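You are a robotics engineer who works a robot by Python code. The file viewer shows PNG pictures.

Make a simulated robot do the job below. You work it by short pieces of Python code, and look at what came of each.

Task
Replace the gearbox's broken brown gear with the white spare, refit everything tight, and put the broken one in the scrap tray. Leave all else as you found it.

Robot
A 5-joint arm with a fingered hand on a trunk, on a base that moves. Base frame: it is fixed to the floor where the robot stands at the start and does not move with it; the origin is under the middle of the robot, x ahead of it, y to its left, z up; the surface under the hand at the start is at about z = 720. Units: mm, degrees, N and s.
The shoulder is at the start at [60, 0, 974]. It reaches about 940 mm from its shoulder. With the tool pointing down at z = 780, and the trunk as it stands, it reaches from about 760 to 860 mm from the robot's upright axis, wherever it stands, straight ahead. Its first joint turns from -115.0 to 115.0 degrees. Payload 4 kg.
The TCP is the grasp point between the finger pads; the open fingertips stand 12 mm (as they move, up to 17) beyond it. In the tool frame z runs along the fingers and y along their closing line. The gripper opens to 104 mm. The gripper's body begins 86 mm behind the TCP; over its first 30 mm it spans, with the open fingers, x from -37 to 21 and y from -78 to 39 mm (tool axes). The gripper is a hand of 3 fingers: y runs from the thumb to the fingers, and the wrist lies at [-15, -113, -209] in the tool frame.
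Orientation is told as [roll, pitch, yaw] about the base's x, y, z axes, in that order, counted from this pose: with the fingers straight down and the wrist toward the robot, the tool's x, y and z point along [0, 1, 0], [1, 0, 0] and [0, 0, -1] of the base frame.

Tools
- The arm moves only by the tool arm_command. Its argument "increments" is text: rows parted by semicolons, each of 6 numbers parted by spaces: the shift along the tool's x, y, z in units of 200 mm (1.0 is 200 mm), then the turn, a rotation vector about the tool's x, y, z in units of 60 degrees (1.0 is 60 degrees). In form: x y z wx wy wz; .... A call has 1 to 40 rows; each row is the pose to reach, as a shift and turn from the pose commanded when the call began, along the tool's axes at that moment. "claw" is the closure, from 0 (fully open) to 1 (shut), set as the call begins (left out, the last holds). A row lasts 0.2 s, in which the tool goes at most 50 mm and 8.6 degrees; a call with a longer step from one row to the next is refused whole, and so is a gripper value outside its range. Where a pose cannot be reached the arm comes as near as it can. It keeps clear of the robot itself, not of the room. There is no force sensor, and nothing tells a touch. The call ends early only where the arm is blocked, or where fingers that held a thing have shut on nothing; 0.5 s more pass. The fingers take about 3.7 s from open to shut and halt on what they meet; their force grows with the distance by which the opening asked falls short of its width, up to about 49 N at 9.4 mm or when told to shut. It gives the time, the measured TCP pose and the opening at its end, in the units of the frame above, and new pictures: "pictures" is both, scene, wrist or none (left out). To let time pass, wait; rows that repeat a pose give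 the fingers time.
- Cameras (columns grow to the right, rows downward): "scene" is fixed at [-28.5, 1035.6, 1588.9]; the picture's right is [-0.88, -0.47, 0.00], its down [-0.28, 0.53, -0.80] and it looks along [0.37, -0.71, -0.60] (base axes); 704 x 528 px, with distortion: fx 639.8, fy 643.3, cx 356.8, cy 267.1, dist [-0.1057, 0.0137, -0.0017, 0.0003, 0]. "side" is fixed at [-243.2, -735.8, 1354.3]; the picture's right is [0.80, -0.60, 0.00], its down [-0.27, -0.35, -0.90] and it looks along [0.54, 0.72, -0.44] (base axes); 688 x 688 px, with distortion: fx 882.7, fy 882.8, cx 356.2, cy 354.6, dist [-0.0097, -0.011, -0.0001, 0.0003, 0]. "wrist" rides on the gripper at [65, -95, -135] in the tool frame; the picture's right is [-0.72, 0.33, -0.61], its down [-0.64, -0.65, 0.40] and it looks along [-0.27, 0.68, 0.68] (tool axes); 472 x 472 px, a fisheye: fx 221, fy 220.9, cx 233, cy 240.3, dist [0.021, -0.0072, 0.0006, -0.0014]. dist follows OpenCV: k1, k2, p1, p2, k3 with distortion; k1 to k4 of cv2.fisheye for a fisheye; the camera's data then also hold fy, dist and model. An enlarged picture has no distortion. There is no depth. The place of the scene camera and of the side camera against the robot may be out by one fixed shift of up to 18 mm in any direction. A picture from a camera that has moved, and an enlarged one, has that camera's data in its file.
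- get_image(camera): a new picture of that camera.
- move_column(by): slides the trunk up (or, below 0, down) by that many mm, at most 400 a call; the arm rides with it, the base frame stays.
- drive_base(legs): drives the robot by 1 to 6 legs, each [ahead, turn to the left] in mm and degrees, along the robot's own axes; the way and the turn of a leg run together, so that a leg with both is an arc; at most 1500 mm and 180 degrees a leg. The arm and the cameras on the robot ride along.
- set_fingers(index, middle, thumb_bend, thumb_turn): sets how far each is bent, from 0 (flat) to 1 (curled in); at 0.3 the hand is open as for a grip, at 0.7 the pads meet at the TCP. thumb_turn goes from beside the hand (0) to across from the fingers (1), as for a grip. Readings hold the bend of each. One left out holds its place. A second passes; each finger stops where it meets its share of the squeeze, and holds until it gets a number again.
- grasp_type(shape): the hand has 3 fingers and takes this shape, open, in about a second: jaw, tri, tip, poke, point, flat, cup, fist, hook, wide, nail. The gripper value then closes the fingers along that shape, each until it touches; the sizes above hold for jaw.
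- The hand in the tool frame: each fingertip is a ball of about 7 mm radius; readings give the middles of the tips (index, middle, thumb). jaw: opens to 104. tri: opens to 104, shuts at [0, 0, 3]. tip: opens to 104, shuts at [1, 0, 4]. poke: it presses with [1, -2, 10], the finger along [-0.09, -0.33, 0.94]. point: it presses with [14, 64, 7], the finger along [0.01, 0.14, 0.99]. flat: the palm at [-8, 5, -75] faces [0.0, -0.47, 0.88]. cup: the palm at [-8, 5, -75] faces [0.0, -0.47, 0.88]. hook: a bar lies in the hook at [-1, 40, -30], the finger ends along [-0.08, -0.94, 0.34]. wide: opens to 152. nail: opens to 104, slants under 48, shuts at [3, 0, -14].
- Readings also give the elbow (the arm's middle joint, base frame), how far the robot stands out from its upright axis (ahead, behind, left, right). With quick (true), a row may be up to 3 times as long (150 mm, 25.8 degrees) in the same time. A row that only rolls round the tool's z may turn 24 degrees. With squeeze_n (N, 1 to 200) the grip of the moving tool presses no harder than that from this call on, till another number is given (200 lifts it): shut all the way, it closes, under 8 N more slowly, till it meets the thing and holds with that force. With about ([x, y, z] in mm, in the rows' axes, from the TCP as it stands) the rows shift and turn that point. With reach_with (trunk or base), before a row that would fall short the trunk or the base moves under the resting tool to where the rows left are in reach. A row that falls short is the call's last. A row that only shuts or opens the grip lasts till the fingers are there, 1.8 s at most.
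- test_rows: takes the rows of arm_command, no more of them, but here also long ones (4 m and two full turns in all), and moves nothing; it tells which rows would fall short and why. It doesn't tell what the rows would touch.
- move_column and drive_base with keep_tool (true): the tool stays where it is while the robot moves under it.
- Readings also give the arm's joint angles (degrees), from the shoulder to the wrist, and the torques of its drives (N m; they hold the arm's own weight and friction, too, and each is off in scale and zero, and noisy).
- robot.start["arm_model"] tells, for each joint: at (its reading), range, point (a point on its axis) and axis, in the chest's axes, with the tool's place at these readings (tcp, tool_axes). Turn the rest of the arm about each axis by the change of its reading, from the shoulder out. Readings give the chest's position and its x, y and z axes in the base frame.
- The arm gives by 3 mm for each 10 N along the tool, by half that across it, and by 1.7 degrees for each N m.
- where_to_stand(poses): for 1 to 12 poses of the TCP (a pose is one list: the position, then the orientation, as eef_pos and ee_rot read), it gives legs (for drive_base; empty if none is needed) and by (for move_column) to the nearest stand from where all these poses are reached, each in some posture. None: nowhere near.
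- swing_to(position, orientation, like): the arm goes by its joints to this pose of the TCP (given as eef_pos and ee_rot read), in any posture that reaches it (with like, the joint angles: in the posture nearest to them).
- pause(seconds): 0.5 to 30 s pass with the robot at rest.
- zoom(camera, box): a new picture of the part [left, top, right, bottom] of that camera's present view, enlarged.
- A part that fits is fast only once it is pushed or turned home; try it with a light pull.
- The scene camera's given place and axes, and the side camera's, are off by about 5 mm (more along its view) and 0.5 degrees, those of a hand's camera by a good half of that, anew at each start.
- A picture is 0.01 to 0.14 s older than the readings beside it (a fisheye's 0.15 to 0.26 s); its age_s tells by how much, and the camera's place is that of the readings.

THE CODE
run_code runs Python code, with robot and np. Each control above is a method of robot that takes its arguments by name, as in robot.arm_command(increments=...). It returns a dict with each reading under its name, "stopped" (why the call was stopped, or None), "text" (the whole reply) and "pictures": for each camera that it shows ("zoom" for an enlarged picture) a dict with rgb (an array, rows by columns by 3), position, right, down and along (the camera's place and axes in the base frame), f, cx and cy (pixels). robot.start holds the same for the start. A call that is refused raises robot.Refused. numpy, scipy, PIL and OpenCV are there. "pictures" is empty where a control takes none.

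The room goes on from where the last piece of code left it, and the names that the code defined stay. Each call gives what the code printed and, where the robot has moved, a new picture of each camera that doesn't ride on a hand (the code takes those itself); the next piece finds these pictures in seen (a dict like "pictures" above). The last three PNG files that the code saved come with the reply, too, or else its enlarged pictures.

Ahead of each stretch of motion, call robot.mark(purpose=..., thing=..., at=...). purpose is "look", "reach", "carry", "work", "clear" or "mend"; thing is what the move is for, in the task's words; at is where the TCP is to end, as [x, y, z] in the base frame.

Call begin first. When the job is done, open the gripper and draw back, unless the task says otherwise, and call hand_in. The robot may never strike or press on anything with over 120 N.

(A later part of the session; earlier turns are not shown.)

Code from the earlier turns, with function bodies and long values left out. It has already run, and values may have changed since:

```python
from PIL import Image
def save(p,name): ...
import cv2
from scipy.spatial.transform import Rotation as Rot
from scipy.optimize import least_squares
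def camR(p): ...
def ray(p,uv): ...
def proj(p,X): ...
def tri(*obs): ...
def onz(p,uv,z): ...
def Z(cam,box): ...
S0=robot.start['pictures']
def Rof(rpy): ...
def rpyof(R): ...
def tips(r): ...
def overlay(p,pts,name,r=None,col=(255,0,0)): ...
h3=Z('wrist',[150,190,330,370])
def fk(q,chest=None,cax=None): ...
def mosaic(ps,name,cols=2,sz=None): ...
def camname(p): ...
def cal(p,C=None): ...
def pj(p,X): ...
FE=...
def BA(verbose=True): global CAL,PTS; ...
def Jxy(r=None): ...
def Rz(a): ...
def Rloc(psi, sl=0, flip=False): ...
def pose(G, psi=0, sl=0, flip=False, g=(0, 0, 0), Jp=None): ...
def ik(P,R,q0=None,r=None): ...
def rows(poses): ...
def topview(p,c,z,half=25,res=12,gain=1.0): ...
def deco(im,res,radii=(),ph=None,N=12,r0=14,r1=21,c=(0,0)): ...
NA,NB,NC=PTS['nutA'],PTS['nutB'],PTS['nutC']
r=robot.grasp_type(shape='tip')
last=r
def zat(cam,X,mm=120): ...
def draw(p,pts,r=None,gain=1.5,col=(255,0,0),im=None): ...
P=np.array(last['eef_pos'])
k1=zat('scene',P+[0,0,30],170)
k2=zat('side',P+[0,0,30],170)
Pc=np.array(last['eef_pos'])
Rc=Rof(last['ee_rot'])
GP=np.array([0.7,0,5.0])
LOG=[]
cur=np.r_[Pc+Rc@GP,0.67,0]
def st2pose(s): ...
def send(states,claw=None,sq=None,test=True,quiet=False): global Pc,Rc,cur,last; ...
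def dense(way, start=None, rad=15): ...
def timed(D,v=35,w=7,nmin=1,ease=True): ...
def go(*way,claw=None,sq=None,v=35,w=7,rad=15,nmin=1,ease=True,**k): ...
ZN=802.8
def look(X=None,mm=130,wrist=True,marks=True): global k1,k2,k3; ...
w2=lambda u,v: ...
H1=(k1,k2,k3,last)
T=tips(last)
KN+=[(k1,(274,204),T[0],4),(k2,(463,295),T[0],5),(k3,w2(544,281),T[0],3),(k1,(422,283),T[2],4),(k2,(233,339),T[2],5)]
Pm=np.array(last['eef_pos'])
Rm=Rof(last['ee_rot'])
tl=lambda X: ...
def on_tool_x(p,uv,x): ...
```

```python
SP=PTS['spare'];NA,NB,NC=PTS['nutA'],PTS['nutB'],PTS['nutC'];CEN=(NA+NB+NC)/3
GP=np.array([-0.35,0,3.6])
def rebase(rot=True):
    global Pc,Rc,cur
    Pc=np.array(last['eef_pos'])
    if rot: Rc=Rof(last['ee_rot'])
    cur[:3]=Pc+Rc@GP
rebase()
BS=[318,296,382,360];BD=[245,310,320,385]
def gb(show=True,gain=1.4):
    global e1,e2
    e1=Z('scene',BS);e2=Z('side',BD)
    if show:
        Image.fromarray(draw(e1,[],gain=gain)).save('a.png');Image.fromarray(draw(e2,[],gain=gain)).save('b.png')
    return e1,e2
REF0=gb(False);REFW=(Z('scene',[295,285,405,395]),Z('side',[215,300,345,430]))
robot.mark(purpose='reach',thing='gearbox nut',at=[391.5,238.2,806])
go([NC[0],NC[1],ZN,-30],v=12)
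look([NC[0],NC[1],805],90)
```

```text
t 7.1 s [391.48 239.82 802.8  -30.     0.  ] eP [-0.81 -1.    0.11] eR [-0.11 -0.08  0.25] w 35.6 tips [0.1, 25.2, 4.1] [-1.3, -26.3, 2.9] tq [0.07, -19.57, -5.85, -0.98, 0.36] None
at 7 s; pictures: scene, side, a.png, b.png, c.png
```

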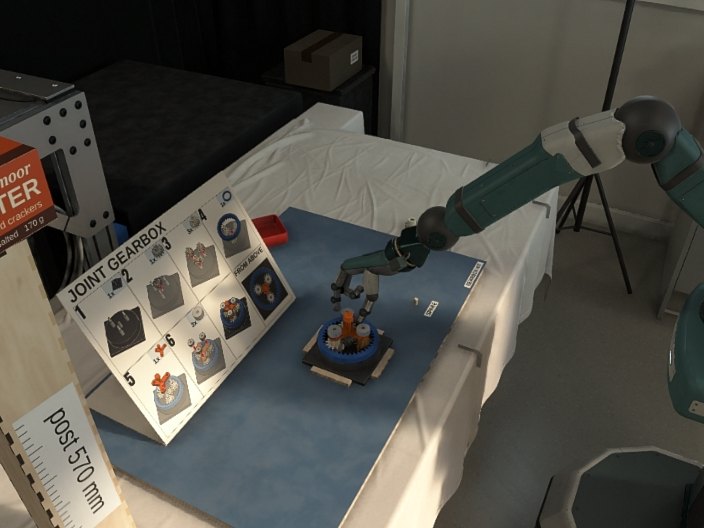

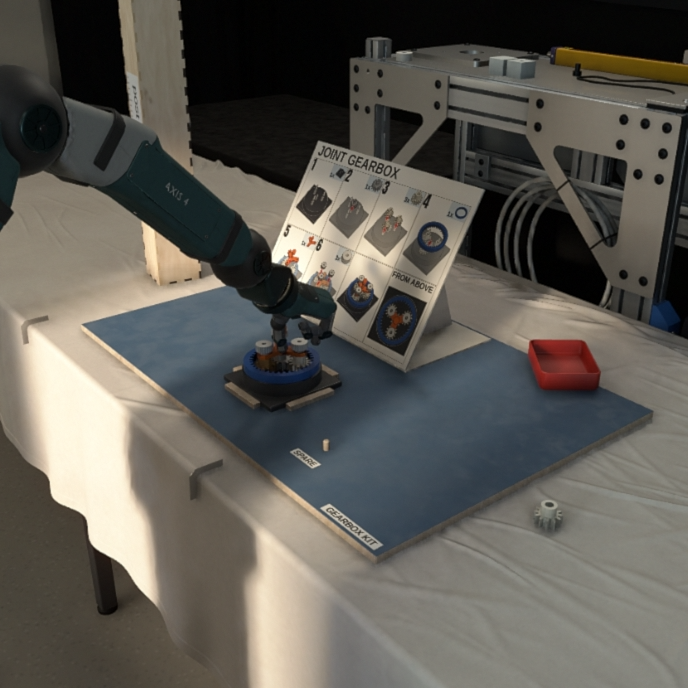

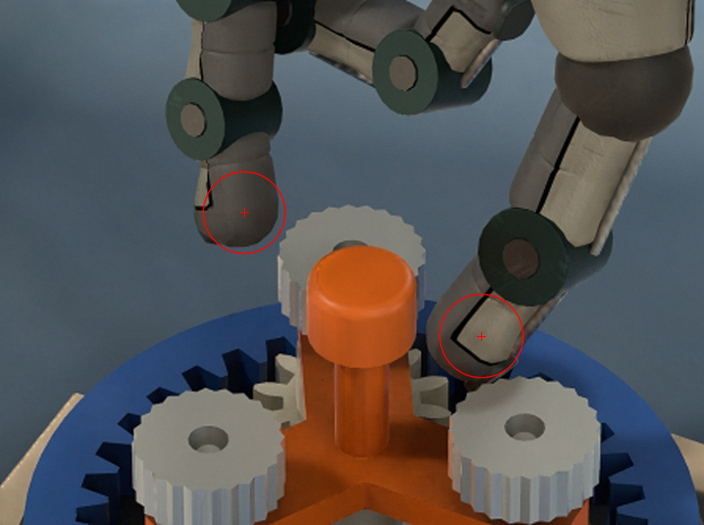

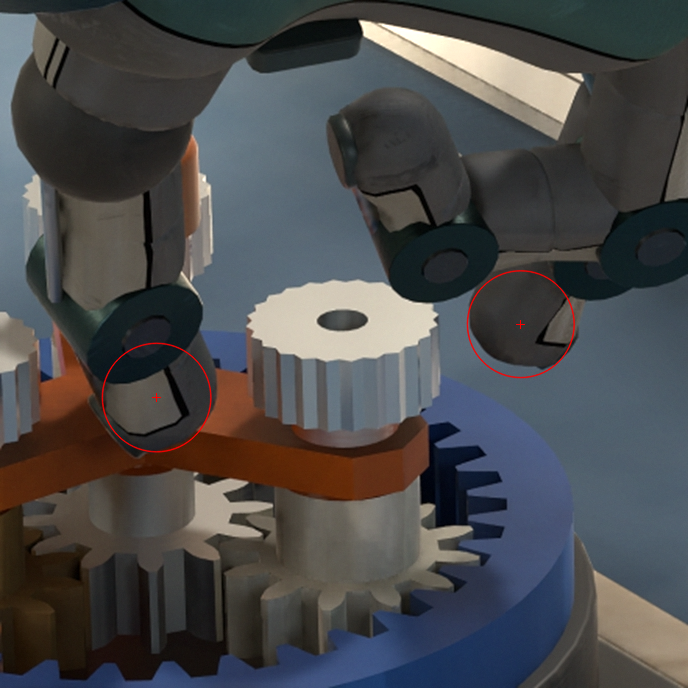

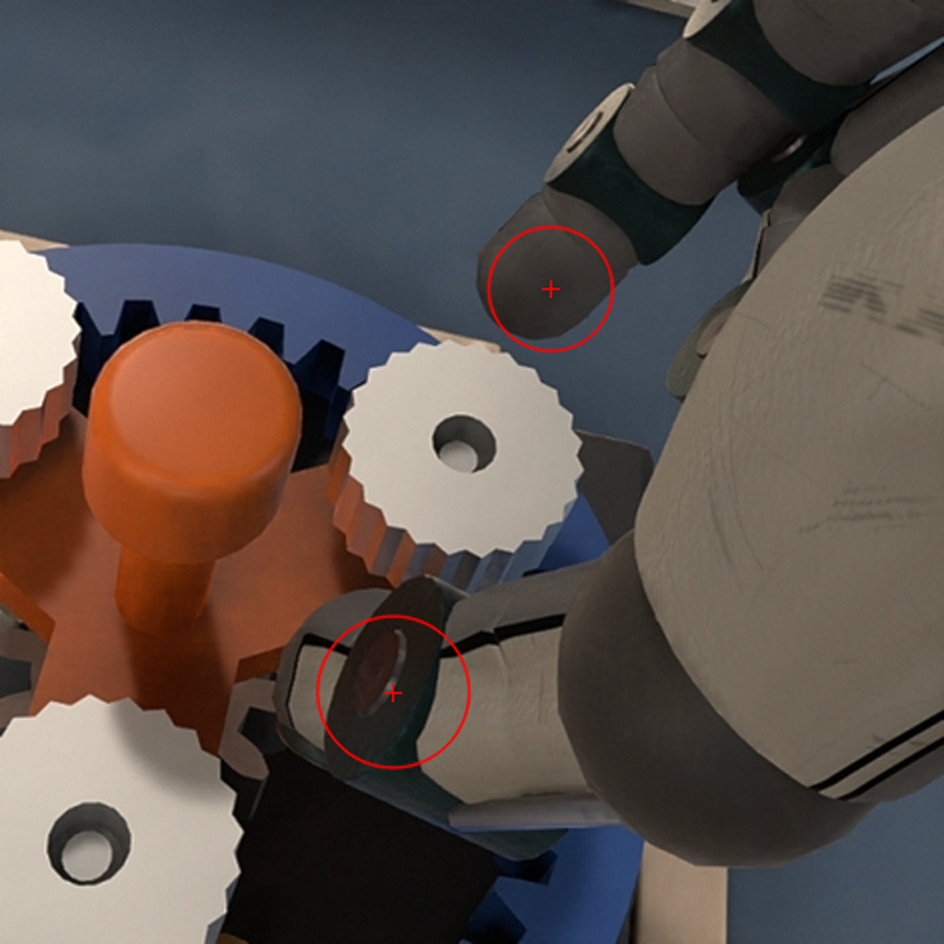

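```python
def tr(*o): 
    X,e=tri(*[(cal(p),uv) for p,uv in o]);return X
Xi=tr((k1,(241,209)),(k2,(522,316)));Xt=tr((k1,(473,336)),(k2,(160,394)))
print(Xi,Xt,(Xi+Xt)/2-NC)
print('wrist sees nut at',onz(cal(k3),w2(464.5,444),NC[2])-NC,onz(cal(k3),w2(89.5,843.5),NA[2])-NA)
def chainpic(p):
    # wrist picture re-posed on the commanded chain instead of the noisy reading
    Pm=np.array(last['eef_pos']);Rm=Rof(last['ee_rot']);q=cal(p).copy();D=Rc@Rm.T
    q['position']=Pc+D@(q['position']-Pm)
    for k in('right','down','along'): q[k]=D@q[k]
    return q
print('chain',onz(chainpic(k3),w2(464.5,444),NC[2])-NC,onz(chainpic(k3),w2(89.5,843.5),NA[2])-NA)
for p,r_ in ((k3,last),(H1[2],H1[3]),(h3,robot.start)):
    Rm=Rof(r_['ee_rot']);print(Rm.T@(p['position']-r_['eef_pos']),100*Rm.T@p['along'])
print(robot.get_image(camera='wrist')['text'][:200])
```

```text
[415.84 234.3  803.53] [365.84 244.02 802.98] [-0.64 -0.66 -4.57]
wrist sees nut at [-2.    1.49  0.  ] [-1.57  1.38  0.  ]
chain [-1.23  2.5   0.  ] [-0.63  2.57  0.  ]
[  66.22  -94.37 -134.11] [-27.08  68.42  67.71]
[  63.73  -92.65 -134.22] [-26.96  68.34  67.84]
[  64.18  -93.46 -134.47] [-26.92  68.32  67.88]
taken
at 7 s; pictures: none, as the robot has not moved
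```

```python
def shift_chain(d):
    global Pc,cur
    Pc=Pc+np.array(d,float);cur[:3]+=d
shift_chain([-.3,-.65,.3])
s0=np.r_[NC[0],NC[1],ZN,-30,0]
send([s0,s0],claw=1,sq=25)
print(last['bend'])
look([NC[0],NC[1],805],90);G0=(k1,k2,k3)
```

```text
t 8.8 s [391.48 239.82 802.8  -30.     0.  ] eP [ 0.59 -0.5   0.01] eR [-0.3  -0.04  0.35] w 16.2 tips [-0.4, 15.3, 4.4] [-1.2, -17.2, 2.1] tq [0.34, -20.2, -6.11, -1.01, 0.33] None
[0.63, 0.97, 0.63, 1.0]
at 9 s; pictures: scene, side, a.png, b.png, c.png
```

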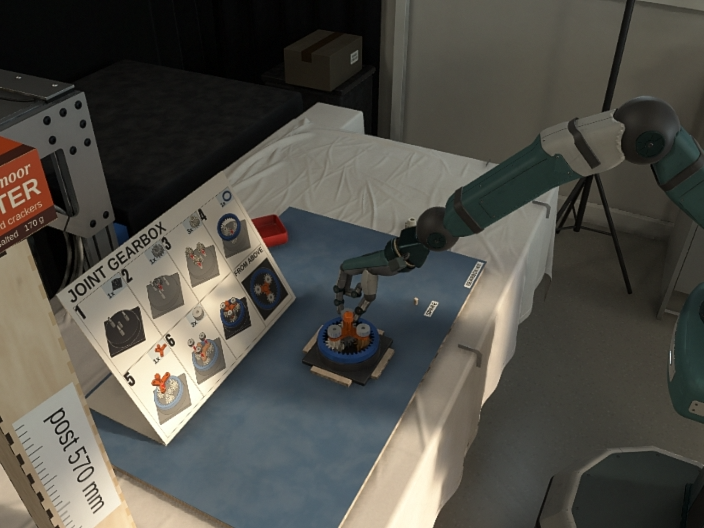

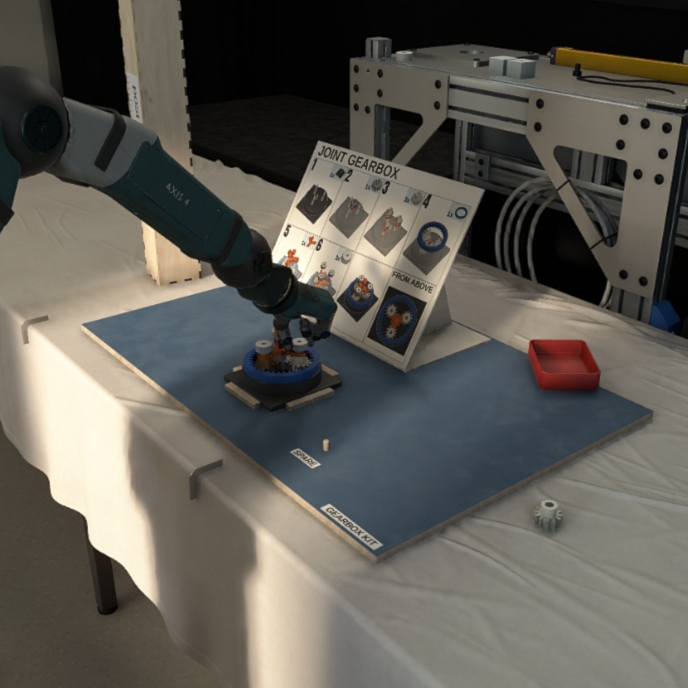

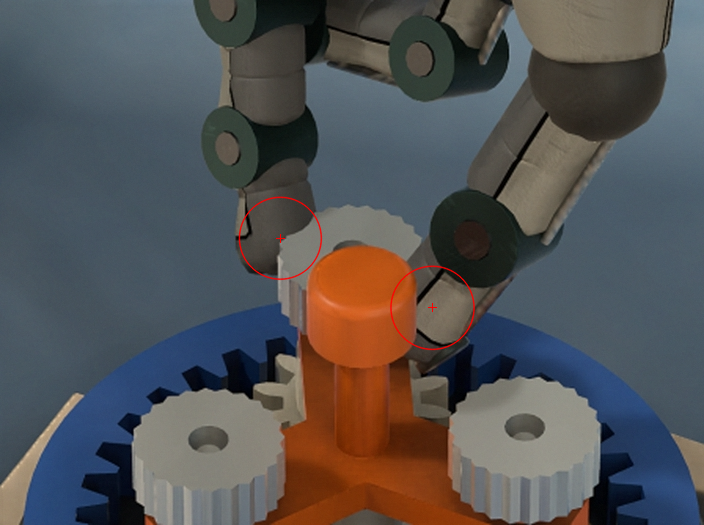

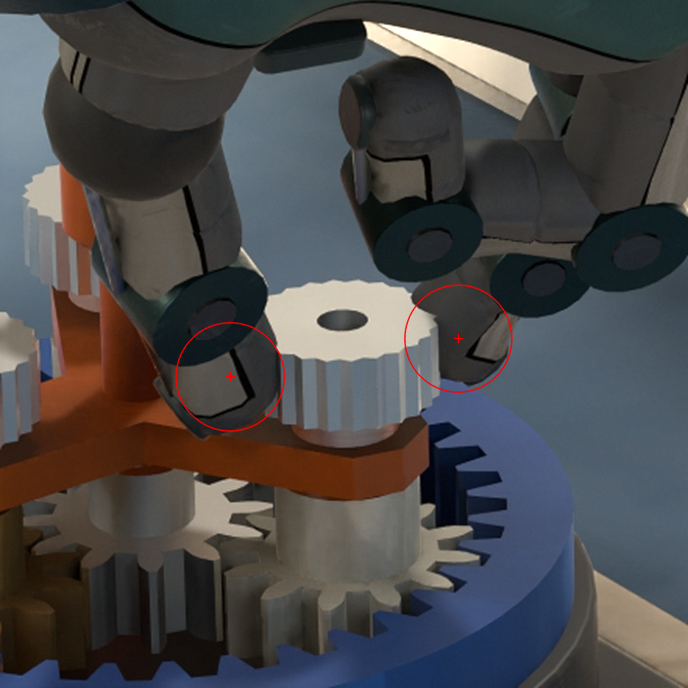

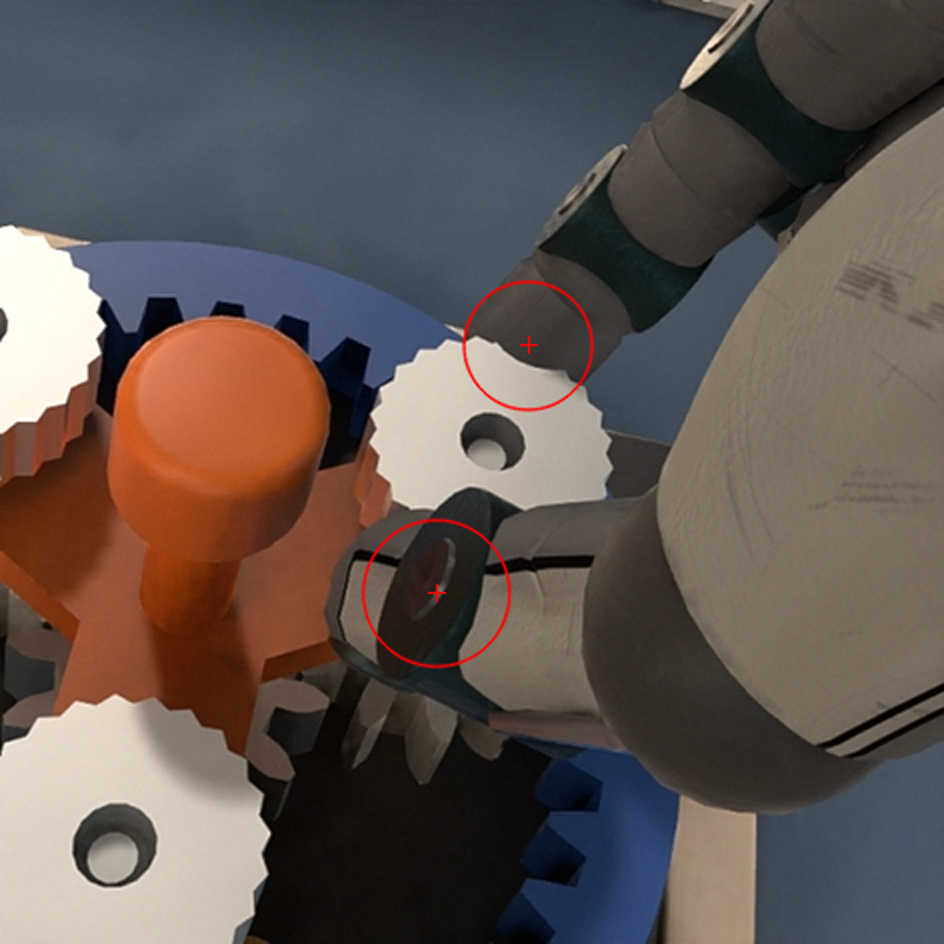

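```python
from scipy.ndimage import map_coordinates,gaussian_filter
def gray(p,sg=0.8): return gaussian_filter(p['rgb'].astype(float).mean(2),sg)
def samp(g,uv): return map_coordinates(g,[uv[...,1],uv[...,0]],order=1,mode='nearest')
def holeuv(p,X,r=3.3,pol=1,span=1.6,iters=4):
    # centre (pixel) of a level circle, dark inside (pol=1), near X
    q=cal(p);g=gray(p);X=np.array(X,float);th=np.radians(np.arange(0,360,6));D=np.c_[np.cos(th),np.sin(th),0*th]
    for it in range(iters):
        rr=r+np.linspace(-span,span,65)*(1 if it<2 else .5)
        I=samp(g,pj(q,(X+D[:,None]*rr[None,:,None]).reshape(-1,3)).reshape(len(th),-1,2))
        G=pol*np.gradient(I,axis=1);k=G.argmax(1);e=rr[k];w=np.sqrt(np.clip(G.max(1),0,None)/G.max())
        s=least_squares(lambda x:w*(np.linalg.norm(D[:,:2]*e[:,None]-x[:2],axis=1)-x[2]),[0,0,r],loss='cauchy',f_scale=.1)
        X[:2]+=s.x[:2]
    return pj(q,X)[0],s.x[2],np.median(np.abs(s.fun))
def zfrom(p,uv,xy):
    o,d=ray(cal(p),uv);t=((np.array(xy[:2])-o[:2])@d[:2])/(d[:2]@d[:2]);X=o+t*d
    n=np.array([d[1],-d[0]])/np.hypot(*d[:2]);return X[2],(X[:2]-xy[:2])@n
def phase(p,X,N=24,rs=(11.8,12.0,12.2),arc=(0,360)):
    q=cal(p);g=gray(p,.5);th=np.radians(np.arange(arc[0],arc[1],.5));D=np.c_[np.cos(th),np.sin(th),0*th]
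    I=np.mean([samp(g,pj(q,X+r*D)) for r in rs],0);I=I-gaussian_filter(I,360/N,mode='nearest');I=np.clip(I,-25,25)
    c=(I*np.exp(1j*N*th)).mean();return (np.degrees(np.angle(c))/N)%(360/N),abs(c)
def nutstate(N,z=None,cam='side',p=None):
    X=np.r_[N[:2],z or N[2]];p=p or zat(cam,X,70);uv,r,e=holeuv(p,X);zz,lat=zfrom(p,uv,N)
    ph=phase(p,onz(cal(p),uv,zz));print(cam,'z %.2f lat %.2f r %.2f err %.2f phase %.1f (%.1f)'%(zz,lat,r,e,*ph));return zz,lat,ph[0]
nutstate(NC,p=REF0[1]);nutstate(NC);nutstate(NA,p=REF0[1]);nutstate(NA)
robot.mark(purpose='work',thing='gearbox nut',at=[391.5,240,806])
go([NC[0],NC[1],ZN,-9],w=4)
nutstate(NC);nutstate(NA)
look([NC[0],NC[1],805],90)
```

```text
side z 807.83 lat -0.06 r 3.29 err 0.03 phase 1.4 (8.7)
side z 807.79 lat -0.06 r 3.29 err 0.02 phase 1.3 (6.6)
side z 807.83 lat -0.05 r 3.27 err 0.03 phase 1.2 (4.3)
side z 807.79 lat -0.01 r 3.31 err 0.03 phase 1.2 (5.2)
t 11.5 s [391.48 239.82 802.8   -9.     0.  ] eP [-0.4   0.16  0.78] eR [ 0.08 -0.19 -0.04] w 16.2 tips [-0.4, 15.3, 4.4] [0.0, -17.1, 2.7] tq [-0.47, -21.62, -6.18, -0.89, 0.34] None
side z 807.85 lat -0.05 r 3.30 err 0.02 phase 7.1 (0.7)
side z 807.80 lat 0.01 r 3.31 err 0.02 phase 1.2 (5.2)
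at 12 s; pictures: scene, side, a.png, b.png, c.png
```

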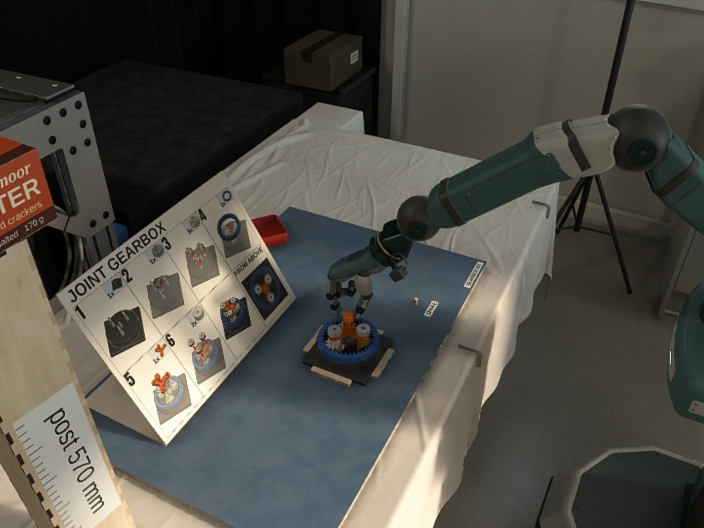

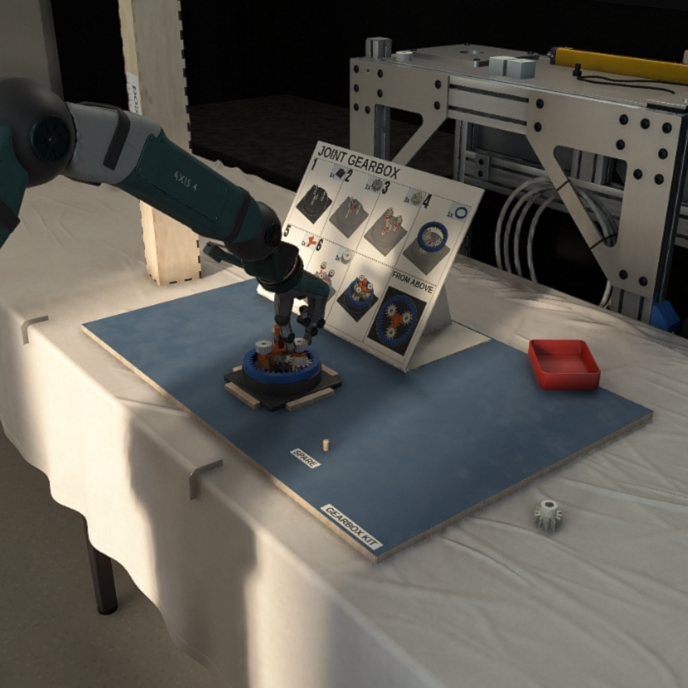

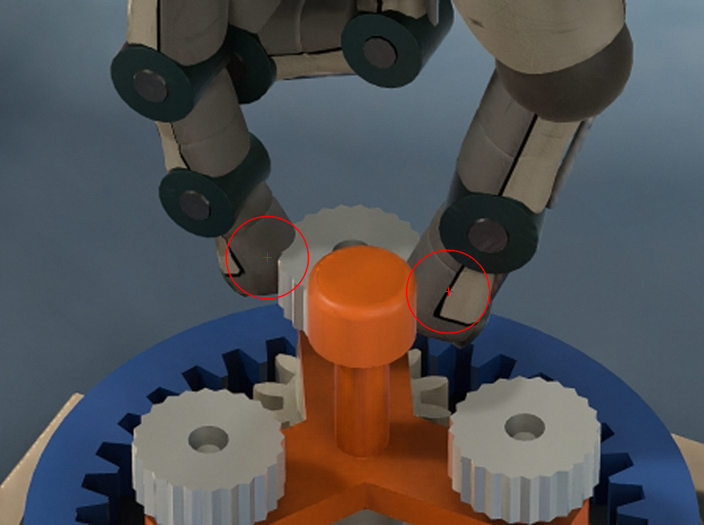

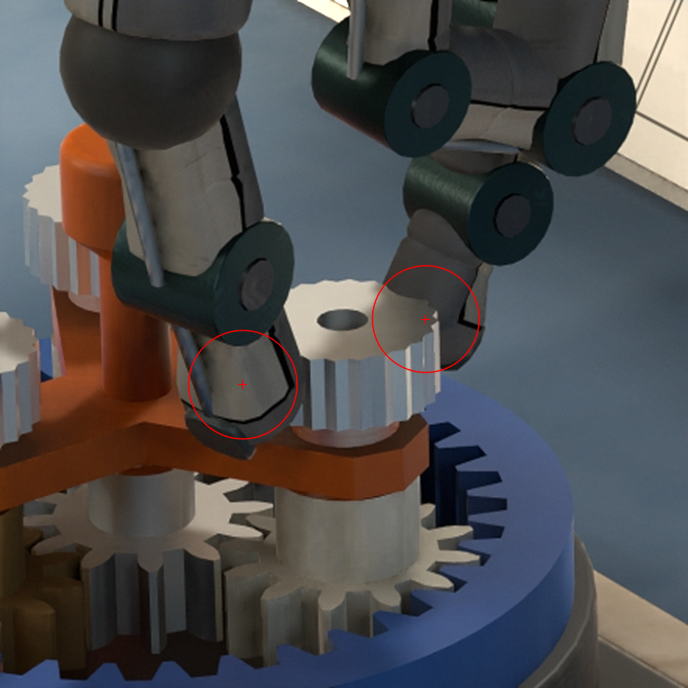

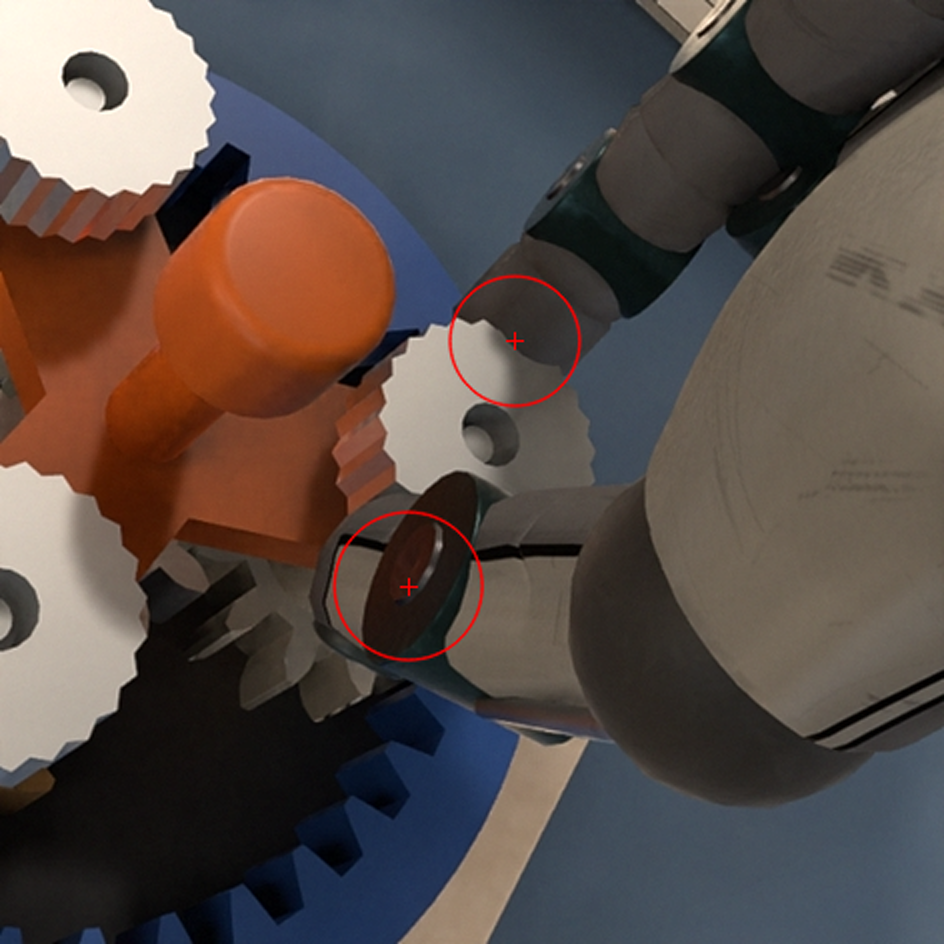

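```python
def hand_pts(h):
    # surface-ish sphere model; h = half distance of the tip centres
    d=25.5-h;S=[]
    def chain(a,b,ra,rb,n=6):
        for t in np.linspace(0,1,n): S.append(np.r_[np.array(a)*(1-t)+np.array(b)*t,ra*(1-t)+rb*t])
    def knuckle(c,r,hw):
        for x in(-hw,0,hw):
            for t in np.radians(np.arange(0,360,30)): S.append(np.r_[c[0]+x,c[1]+r*np.cos(t),c[2]+r*np.sin(t),0])
    it=(.2,25-d,3.8);iD=(1,34.5-.75*d,-10.5+.15*d);iP=(3.5,40-.4*d,-35+.1*d)
    tt=(-1,-26+d,3);tI=(-1.2,-34.3+.85*d,-18.3);tM=(1.9,-39.7+.45*d,-51.8)
    mt=(-9.4,-4,-48-.3*d);mD=(-10,3-.35*d,-32-.2*d);mP=(-13,31-.3*d,-31.7)
    chain(it,iD,6.5,6.5);chain(iD,iP,6.8,7);knuckle(iD,7,7.5);knuckle(iP,7.7,8)
    chain(tt,tI,8,7.6);chain(tI,tM,8,8.5);knuckle(tI,8.2,9);S.append(np.r_[tM,11.5])
    chain(mt,mD,7,6.8);chain(mD,mP,7,7);knuckle(mD,7.2,7.7);knuckle(mP,7.8,8.2)
    return np.array(S)
def dcyl(X,c,r,z0,z1):
    a=np.linalg.norm(X[:,:2]-c[:2],axis=1)-r;b=np.maximum(z0-X[:,2],X[:,2]-z1)
    return np.hypot(np.maximum(a,0),np.maximum(b,0))+np.minimum(np.maximum(a,b),0)
def clear(s,h,obs):
    P,R=st2pose(np.r_[s,np.zeros(5-len(s))]);S=hand_pts(h);X=P+S[:,:3]@R.T
    return min((dcyl(X,*o)-S[:,3]).min() for o in obs)
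KNOB=[(CEN,9.2,816,828.5),(CEN,4.5,792,816)]
def others(N): return KNOB+[(n,12.5,797.5,810) for n in(NA,NB,NC) if n is not N]
psis=np.arange(-50,51,5);print('   ',psis*1.0)
for nm,N in zip('ABC',(NA,NB,NC)):
    for h in(16.3,21):
        print(nm,h,np.round([clear([N[0],N[1],ZN,p],h,others(N)) for p in psis],1))
```

```text
[-50. -45. -40. -35. -30. -25. -20. -15. -10.  -5.   0.   5.  10.  15.  20.  25.  30.  35.  40.  45.  50.]
A 16.3 [  7.    3.8   2.1  -1.8  -5.3  -8.6 -11.2 -11.4 -11.2  -7.3  -4.6  -0.7   2.9   4.7   6.5   8.8  11.6  14.8  16.3  17.4  18.5]
A 21 [  5.    2.6   1.4  -1.5  -5.5  -7.9 -11.7 -12.  -10.4  -7.1  -4.6  -0.8   2.3   4.2   5.1   7.1  10.   13.5  17.   18.4  19.9]
B 16.3 [-10.  -11.   -9.8  -6.   -3.   -0.4   1.    0.4   0.2   0.2  -0.4  -1.3  -1.8  -3.3  -3.8  -4.9  -5.8  -6.3  -7.1  -6.7  -5. ]
B 21 [-10.  -10.5  -9.7  -6.8  -3.6  -1.    1.6   2.    0.9   0.1  -0.4  -1.6  -2.8  -3.6  -5.1  -6.5  -6.9  -7.7  -8.6  -7.8  -8.6]
C 16.3 [ 4.6  5.9  7.3  8.7  9.7 10.8 11.9 13.  13.9 14.4 14.9 15.6 16.5 17.2 14.6 11.6  7.8  4.2  1.7 -1.7 -6.5]
C 21 [ 2.2  4.1  6.   7.9  9.7 11.1 12.5 14.  15.5 16.2 17.1 18.1 19.2 17.1 14.5 11.7  7.2  3.1 -0.1 -2.1 -7.1]
at 12 s; pictures: none, as the robot has not moved
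```

```python
go([NC[0],NC[1],ZN,30],w=6)
nutstate(NC);nutstate(NA)
look([NC[0],NC[1],805],90)
```

```text
t 14.7 s [391.48 239.82 802.8   30.     0.  ] eP [-0.61  0.9   0.51] eR [-0.01 -0.01 -0.13] w 15.4 tips [-0.4, 15.3, 4.4] [-1.7, -16.5, 2.8] tq [1.57, -20.08, -6.24, -0.8, 0.2] None
side z 807.95 lat -0.15 r 3.37 err 0.03 phase 4.8 (3.7)
side z 807.80 lat -0.00 r 3.33 err 0.03 phase 9.6 (1.5)
at 15 s; pictures: scene, side, a.png, b.png, c.png
```

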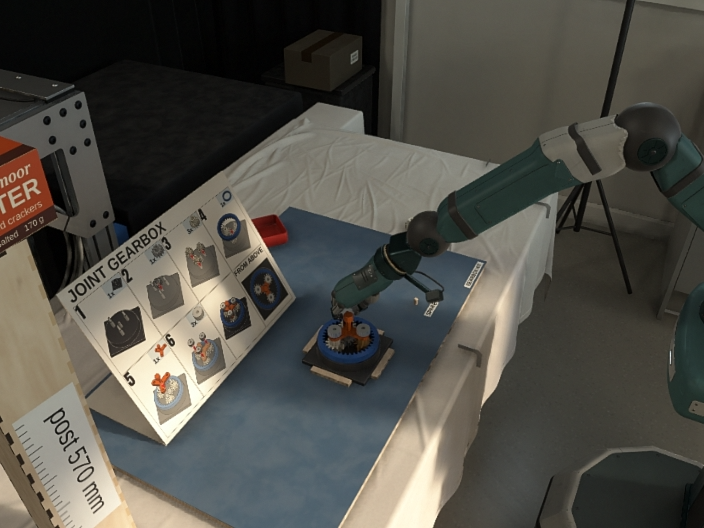

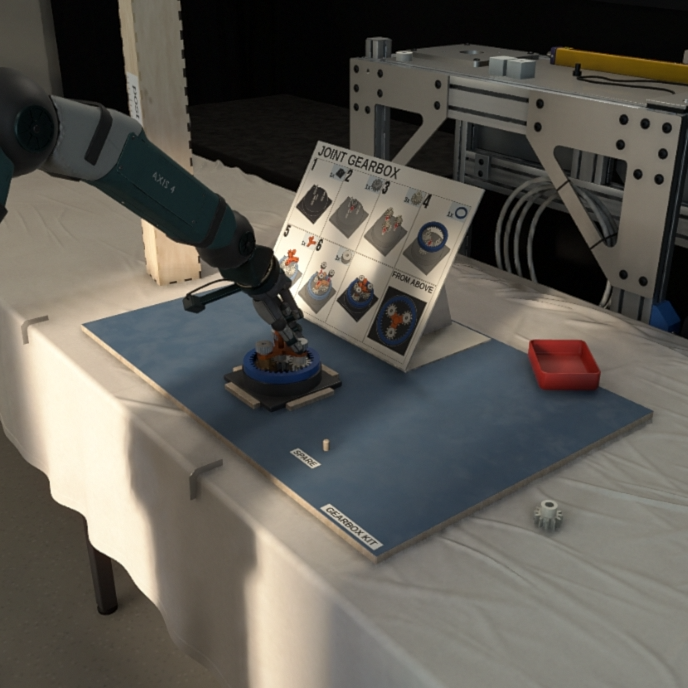

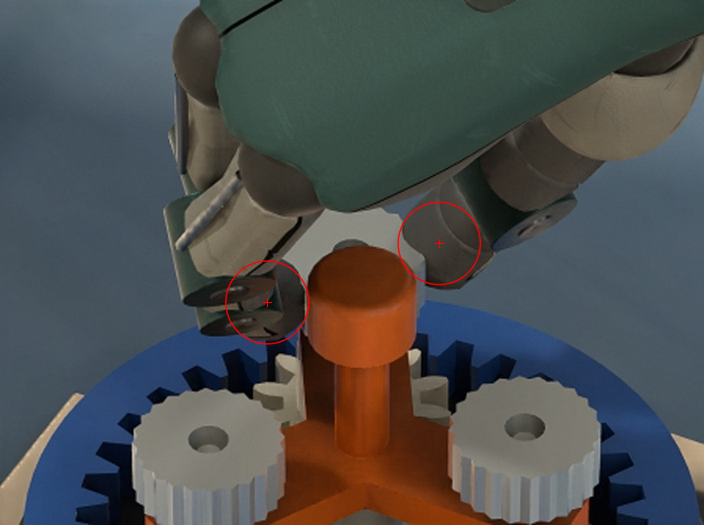

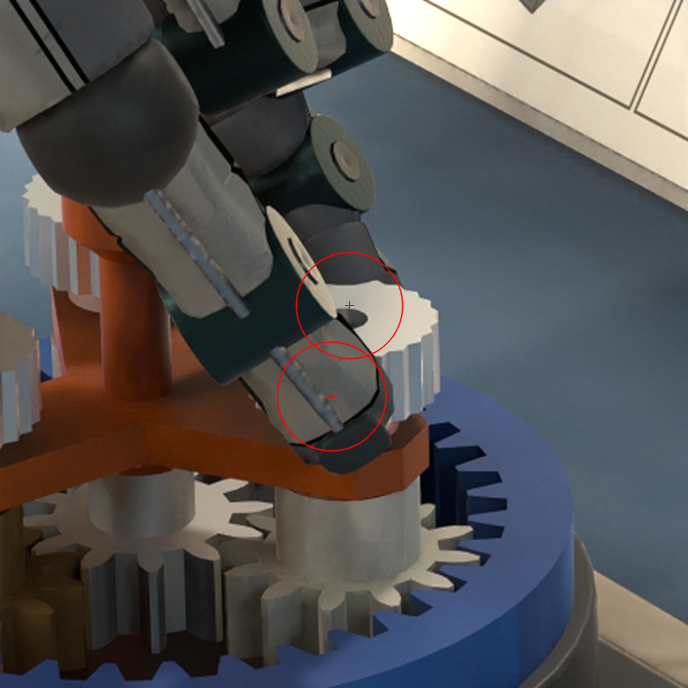

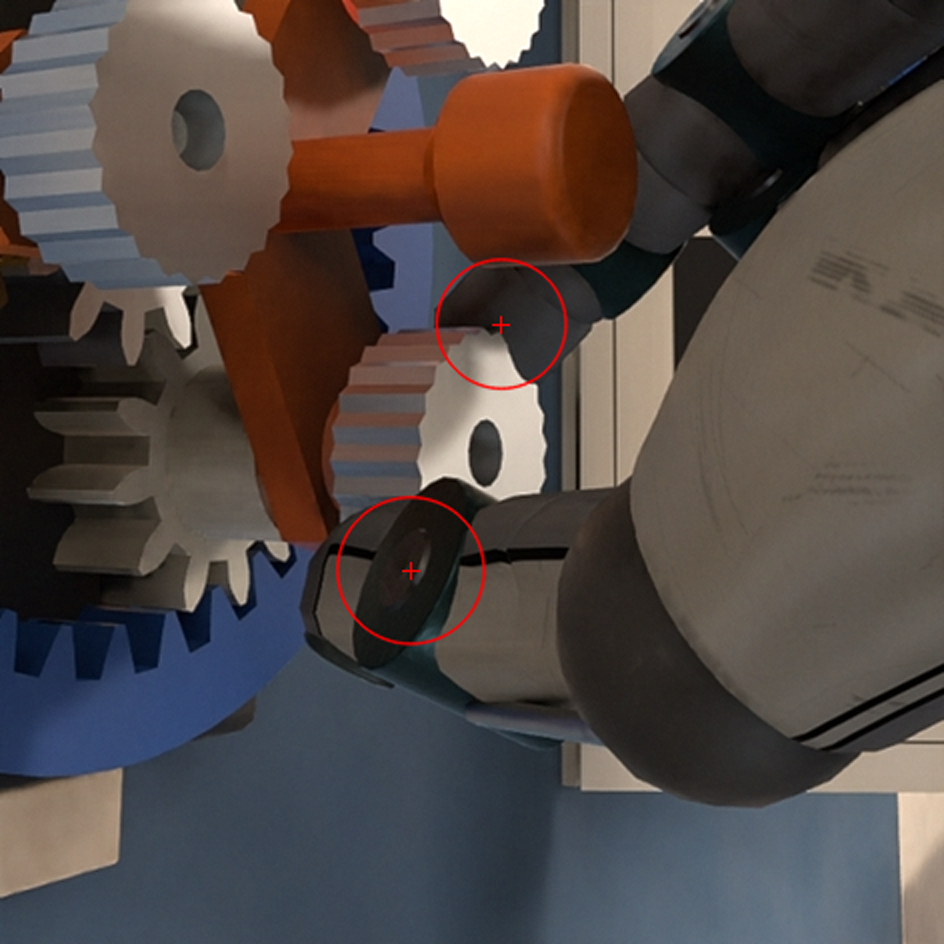

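```python
def tq(n=1):
    return np.array(last['joint torques'])[[0,1,3,5,6]]
go([NC[0],NC[1],ZN+2,30],v=2)
nutstate(NC);nutstate(NA)
look([NC[0],NC[1],805],90)
```

```text
t 15.5 s [391.48 239.82 804.8   30.     0.  ] eP [-0.51  0.7  -0.99] eR [-0.01 -0.01 -0.03] w 15.3 tips [-0.4, 15.3, 4.4] [-0.1, -16.9, 2.5] tq [2.13, -23.02, -7.45, -1.17, 0.16] None
side z 807.94 lat -0.20 r 3.42 err 0.03 phase 4.7 (2.9)
side z 807.79 lat -0.01 r 3.32 err 0.03 phase 9.6 (1.2)
at 15 s; pictures: scene, side, a.png, b.png, c.png
```

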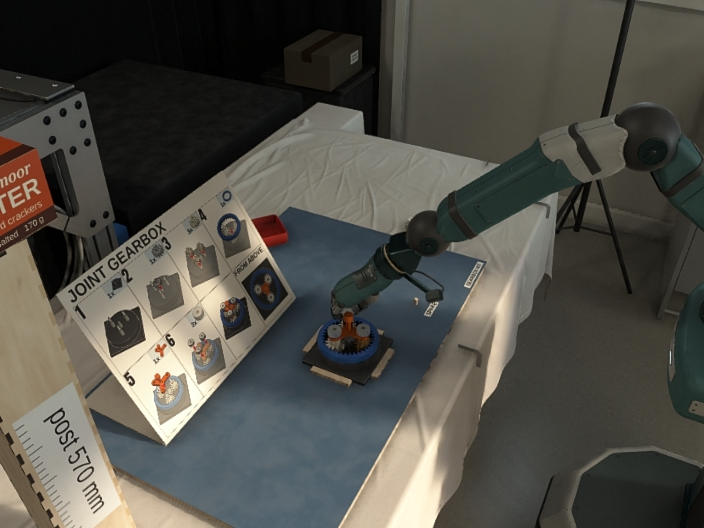

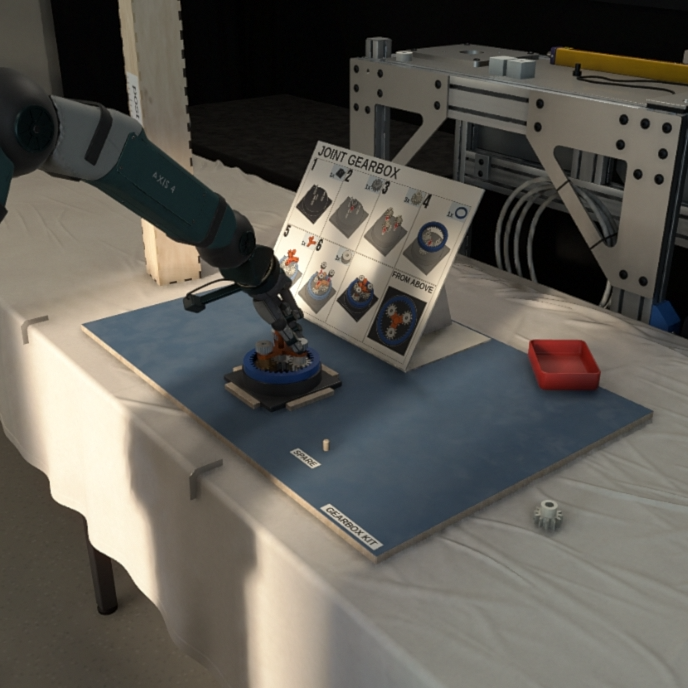

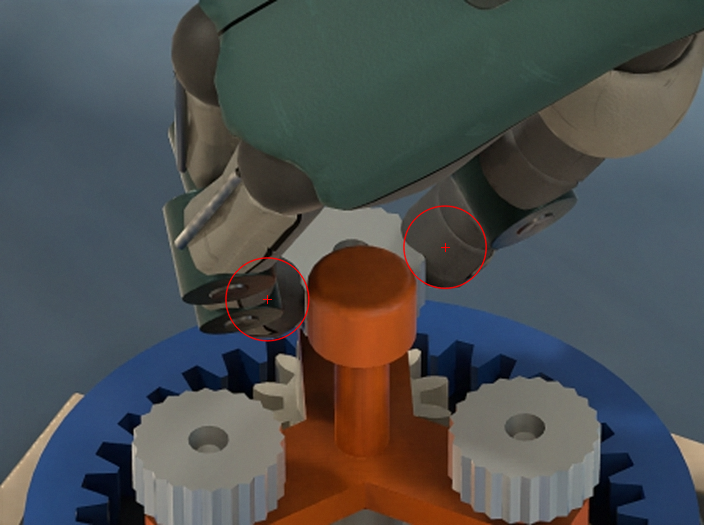

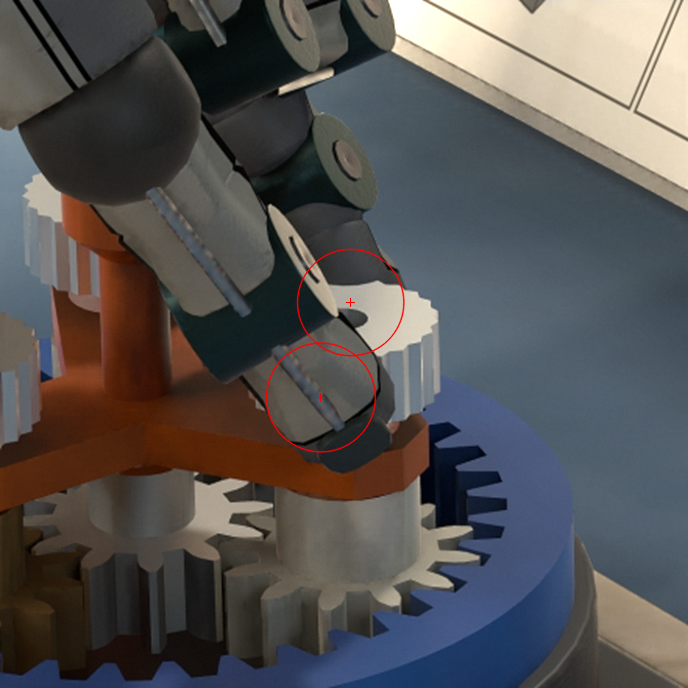

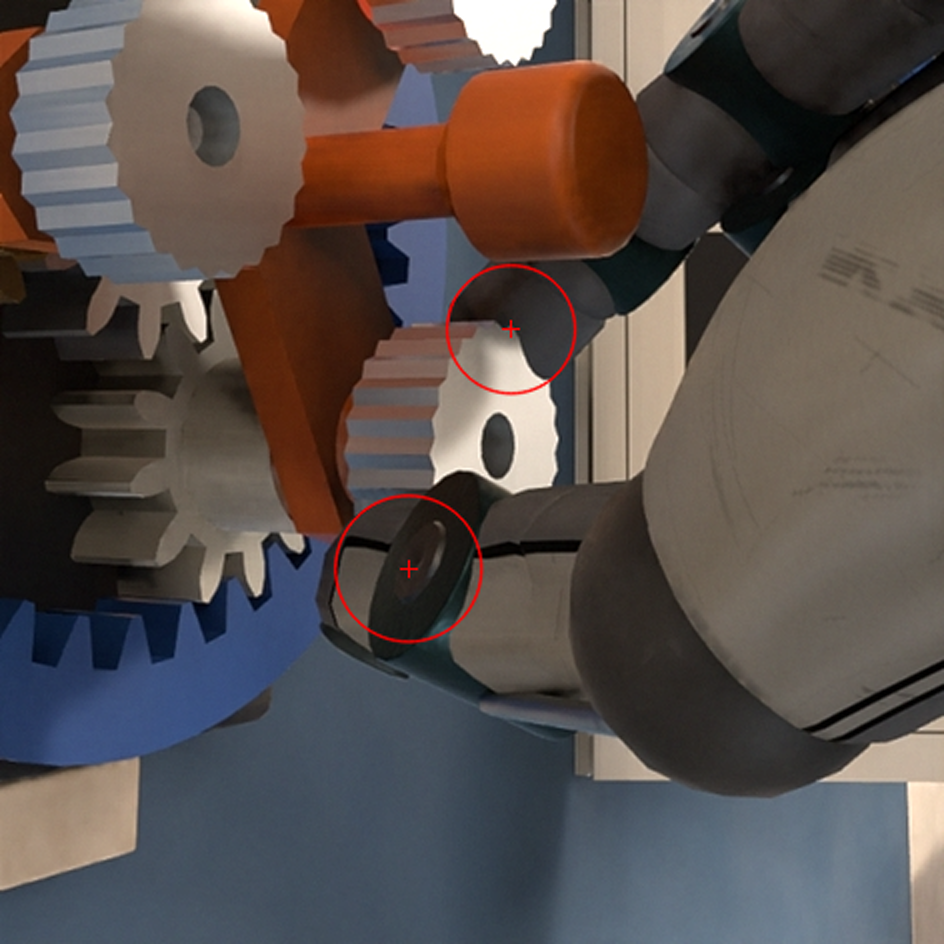

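```python
def ballstate(B,psi,sl,b):
    # state that puts tool point b at world B
    P,R=pose(B,psi,sl,g=np.array(b,float));return np.r_[P+R@GP,psi,sl]
def pathclear(S,h,obs): return np.round([clear(s,h,obs) for s in S],1)
CO=0.71;HO=22.5
TB=np.array([-1,-23,3.])
def circ(N,th,r,z): return np.array([N[0]+r*np.cos(np.radians(th)),N[1]+r*np.sin(np.radians(th)),z])
NUT=lambda N,dz=0:[(N,12.3,797.5+dz,807.8+dz)]
sA=ballstate(circ(NC,230,8,819),0,-22,TB)
way=[[NC[0],NC[1],818,24,-3],sA]
S=timed(dense(way,rad=8),20,6);print(len(S));print(pathclear(S,HO,others(NC)));print(pathclear(S,HO,NUT(NC,.2)))
D=[ballstate(circ(NC,t,8,813.3),0,-22,TB) for t in range(230,591,30)]
print(pathclear(D,HO,others(NC)));print(ik(*st2pose(D[0])))
for sl in(0,-6,-10):
    print(sl,np.round([min(clear([NB[0],NB[1],ZN,p,sl],h,others(NB)) for h in (16.3,21)) for p in psis],1))
```

```text
11
[ 9.9 13.3 17.1 20.1 21.4 19.9 18.6 17.6 16.9 16.5 16.2]
[2.7 3.6 5.1 5.7 5.3 4.6 3.8 3.3 3.2 3.1 3. ]
[15.4 18.2 19.4 18.6 16.3 12.9  9.   5.6  3.7  4.5  7.4 11.4 15.4]
(array([-18.51,  67.65,   0.  ,  32.43,   0.  ,  64.9 ,  -0.02]), np.float64(0.07506266058990137))
0 [-10.  -11.   -9.8  -6.8  -3.6  -1.    1.    0.4   0.2   0.1  -0.4  -1.6  -2.8  -3.6  -5.1  -6.5  -6.9  -7.7  -8.6  -7.8  -8.6]
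-6 [ -7.7 -11.2  -7.2  -3.9  -1.3   1.5   1.    0.9   1.1   0.6  -0.3  -1.9  -3.2  -4.9  -5.9  -6.8  -8.2  -9.5  -9.4 -10.3  -8.2]
-10 [-11.   -9.   -5.2  -2.3   0.6   1.7   1.7   2.1   1.5   0.9  -0.4  -1.9  -3.6  -5.4  -5.7  -7.1  -8.   -9.3 -10.4 -10.7 -11.3]
at 15 s; pictures: none, as the robot has not moved
```

```python
SL=-18
sA=ballstate(circ(NC,230,8,819),0,SL,TB);sB=ballstate(circ(NC,230,8,813.3),0,SL,TB)
s0=np.r_[NC[0],NC[1],ZN+.5,30,0]
S=timed(dense([[NC[0],NC[1],818,24,-3],sA,sB],start=s0,rad=6),16,6)
robot.mark(purpose='work',thing='gearbox nut',at=list(st2pose(sB)[0]))
send([s0,s0,s0]+list(S),claw=CO)
nutstate(NC);nutstate(NA)
look([NC[0],NC[1],810],90)
```

```text
t 18.7 s [406.67 241.28 805.62   0.   -18.  ] eP [-1.41 -0.96  1.65] eR [-0.09 -0.03  0.2 ] w 29.1 tips [0.7, 22.3, 4.1] [0.2, -24.4, 3.5] tq [-0.15, -22.43, -6.04, -0.32, 0.28] None
side z 808.68 lat -0.97 r 3.53 err 0.09 phase 4.8 (0.3)
side z 807.80 lat 0.02 r 3.30 err 0.02 phase 1.3 (4.9)
at 19 s; pictures: scene, side, a.png, b.png, c.png
```

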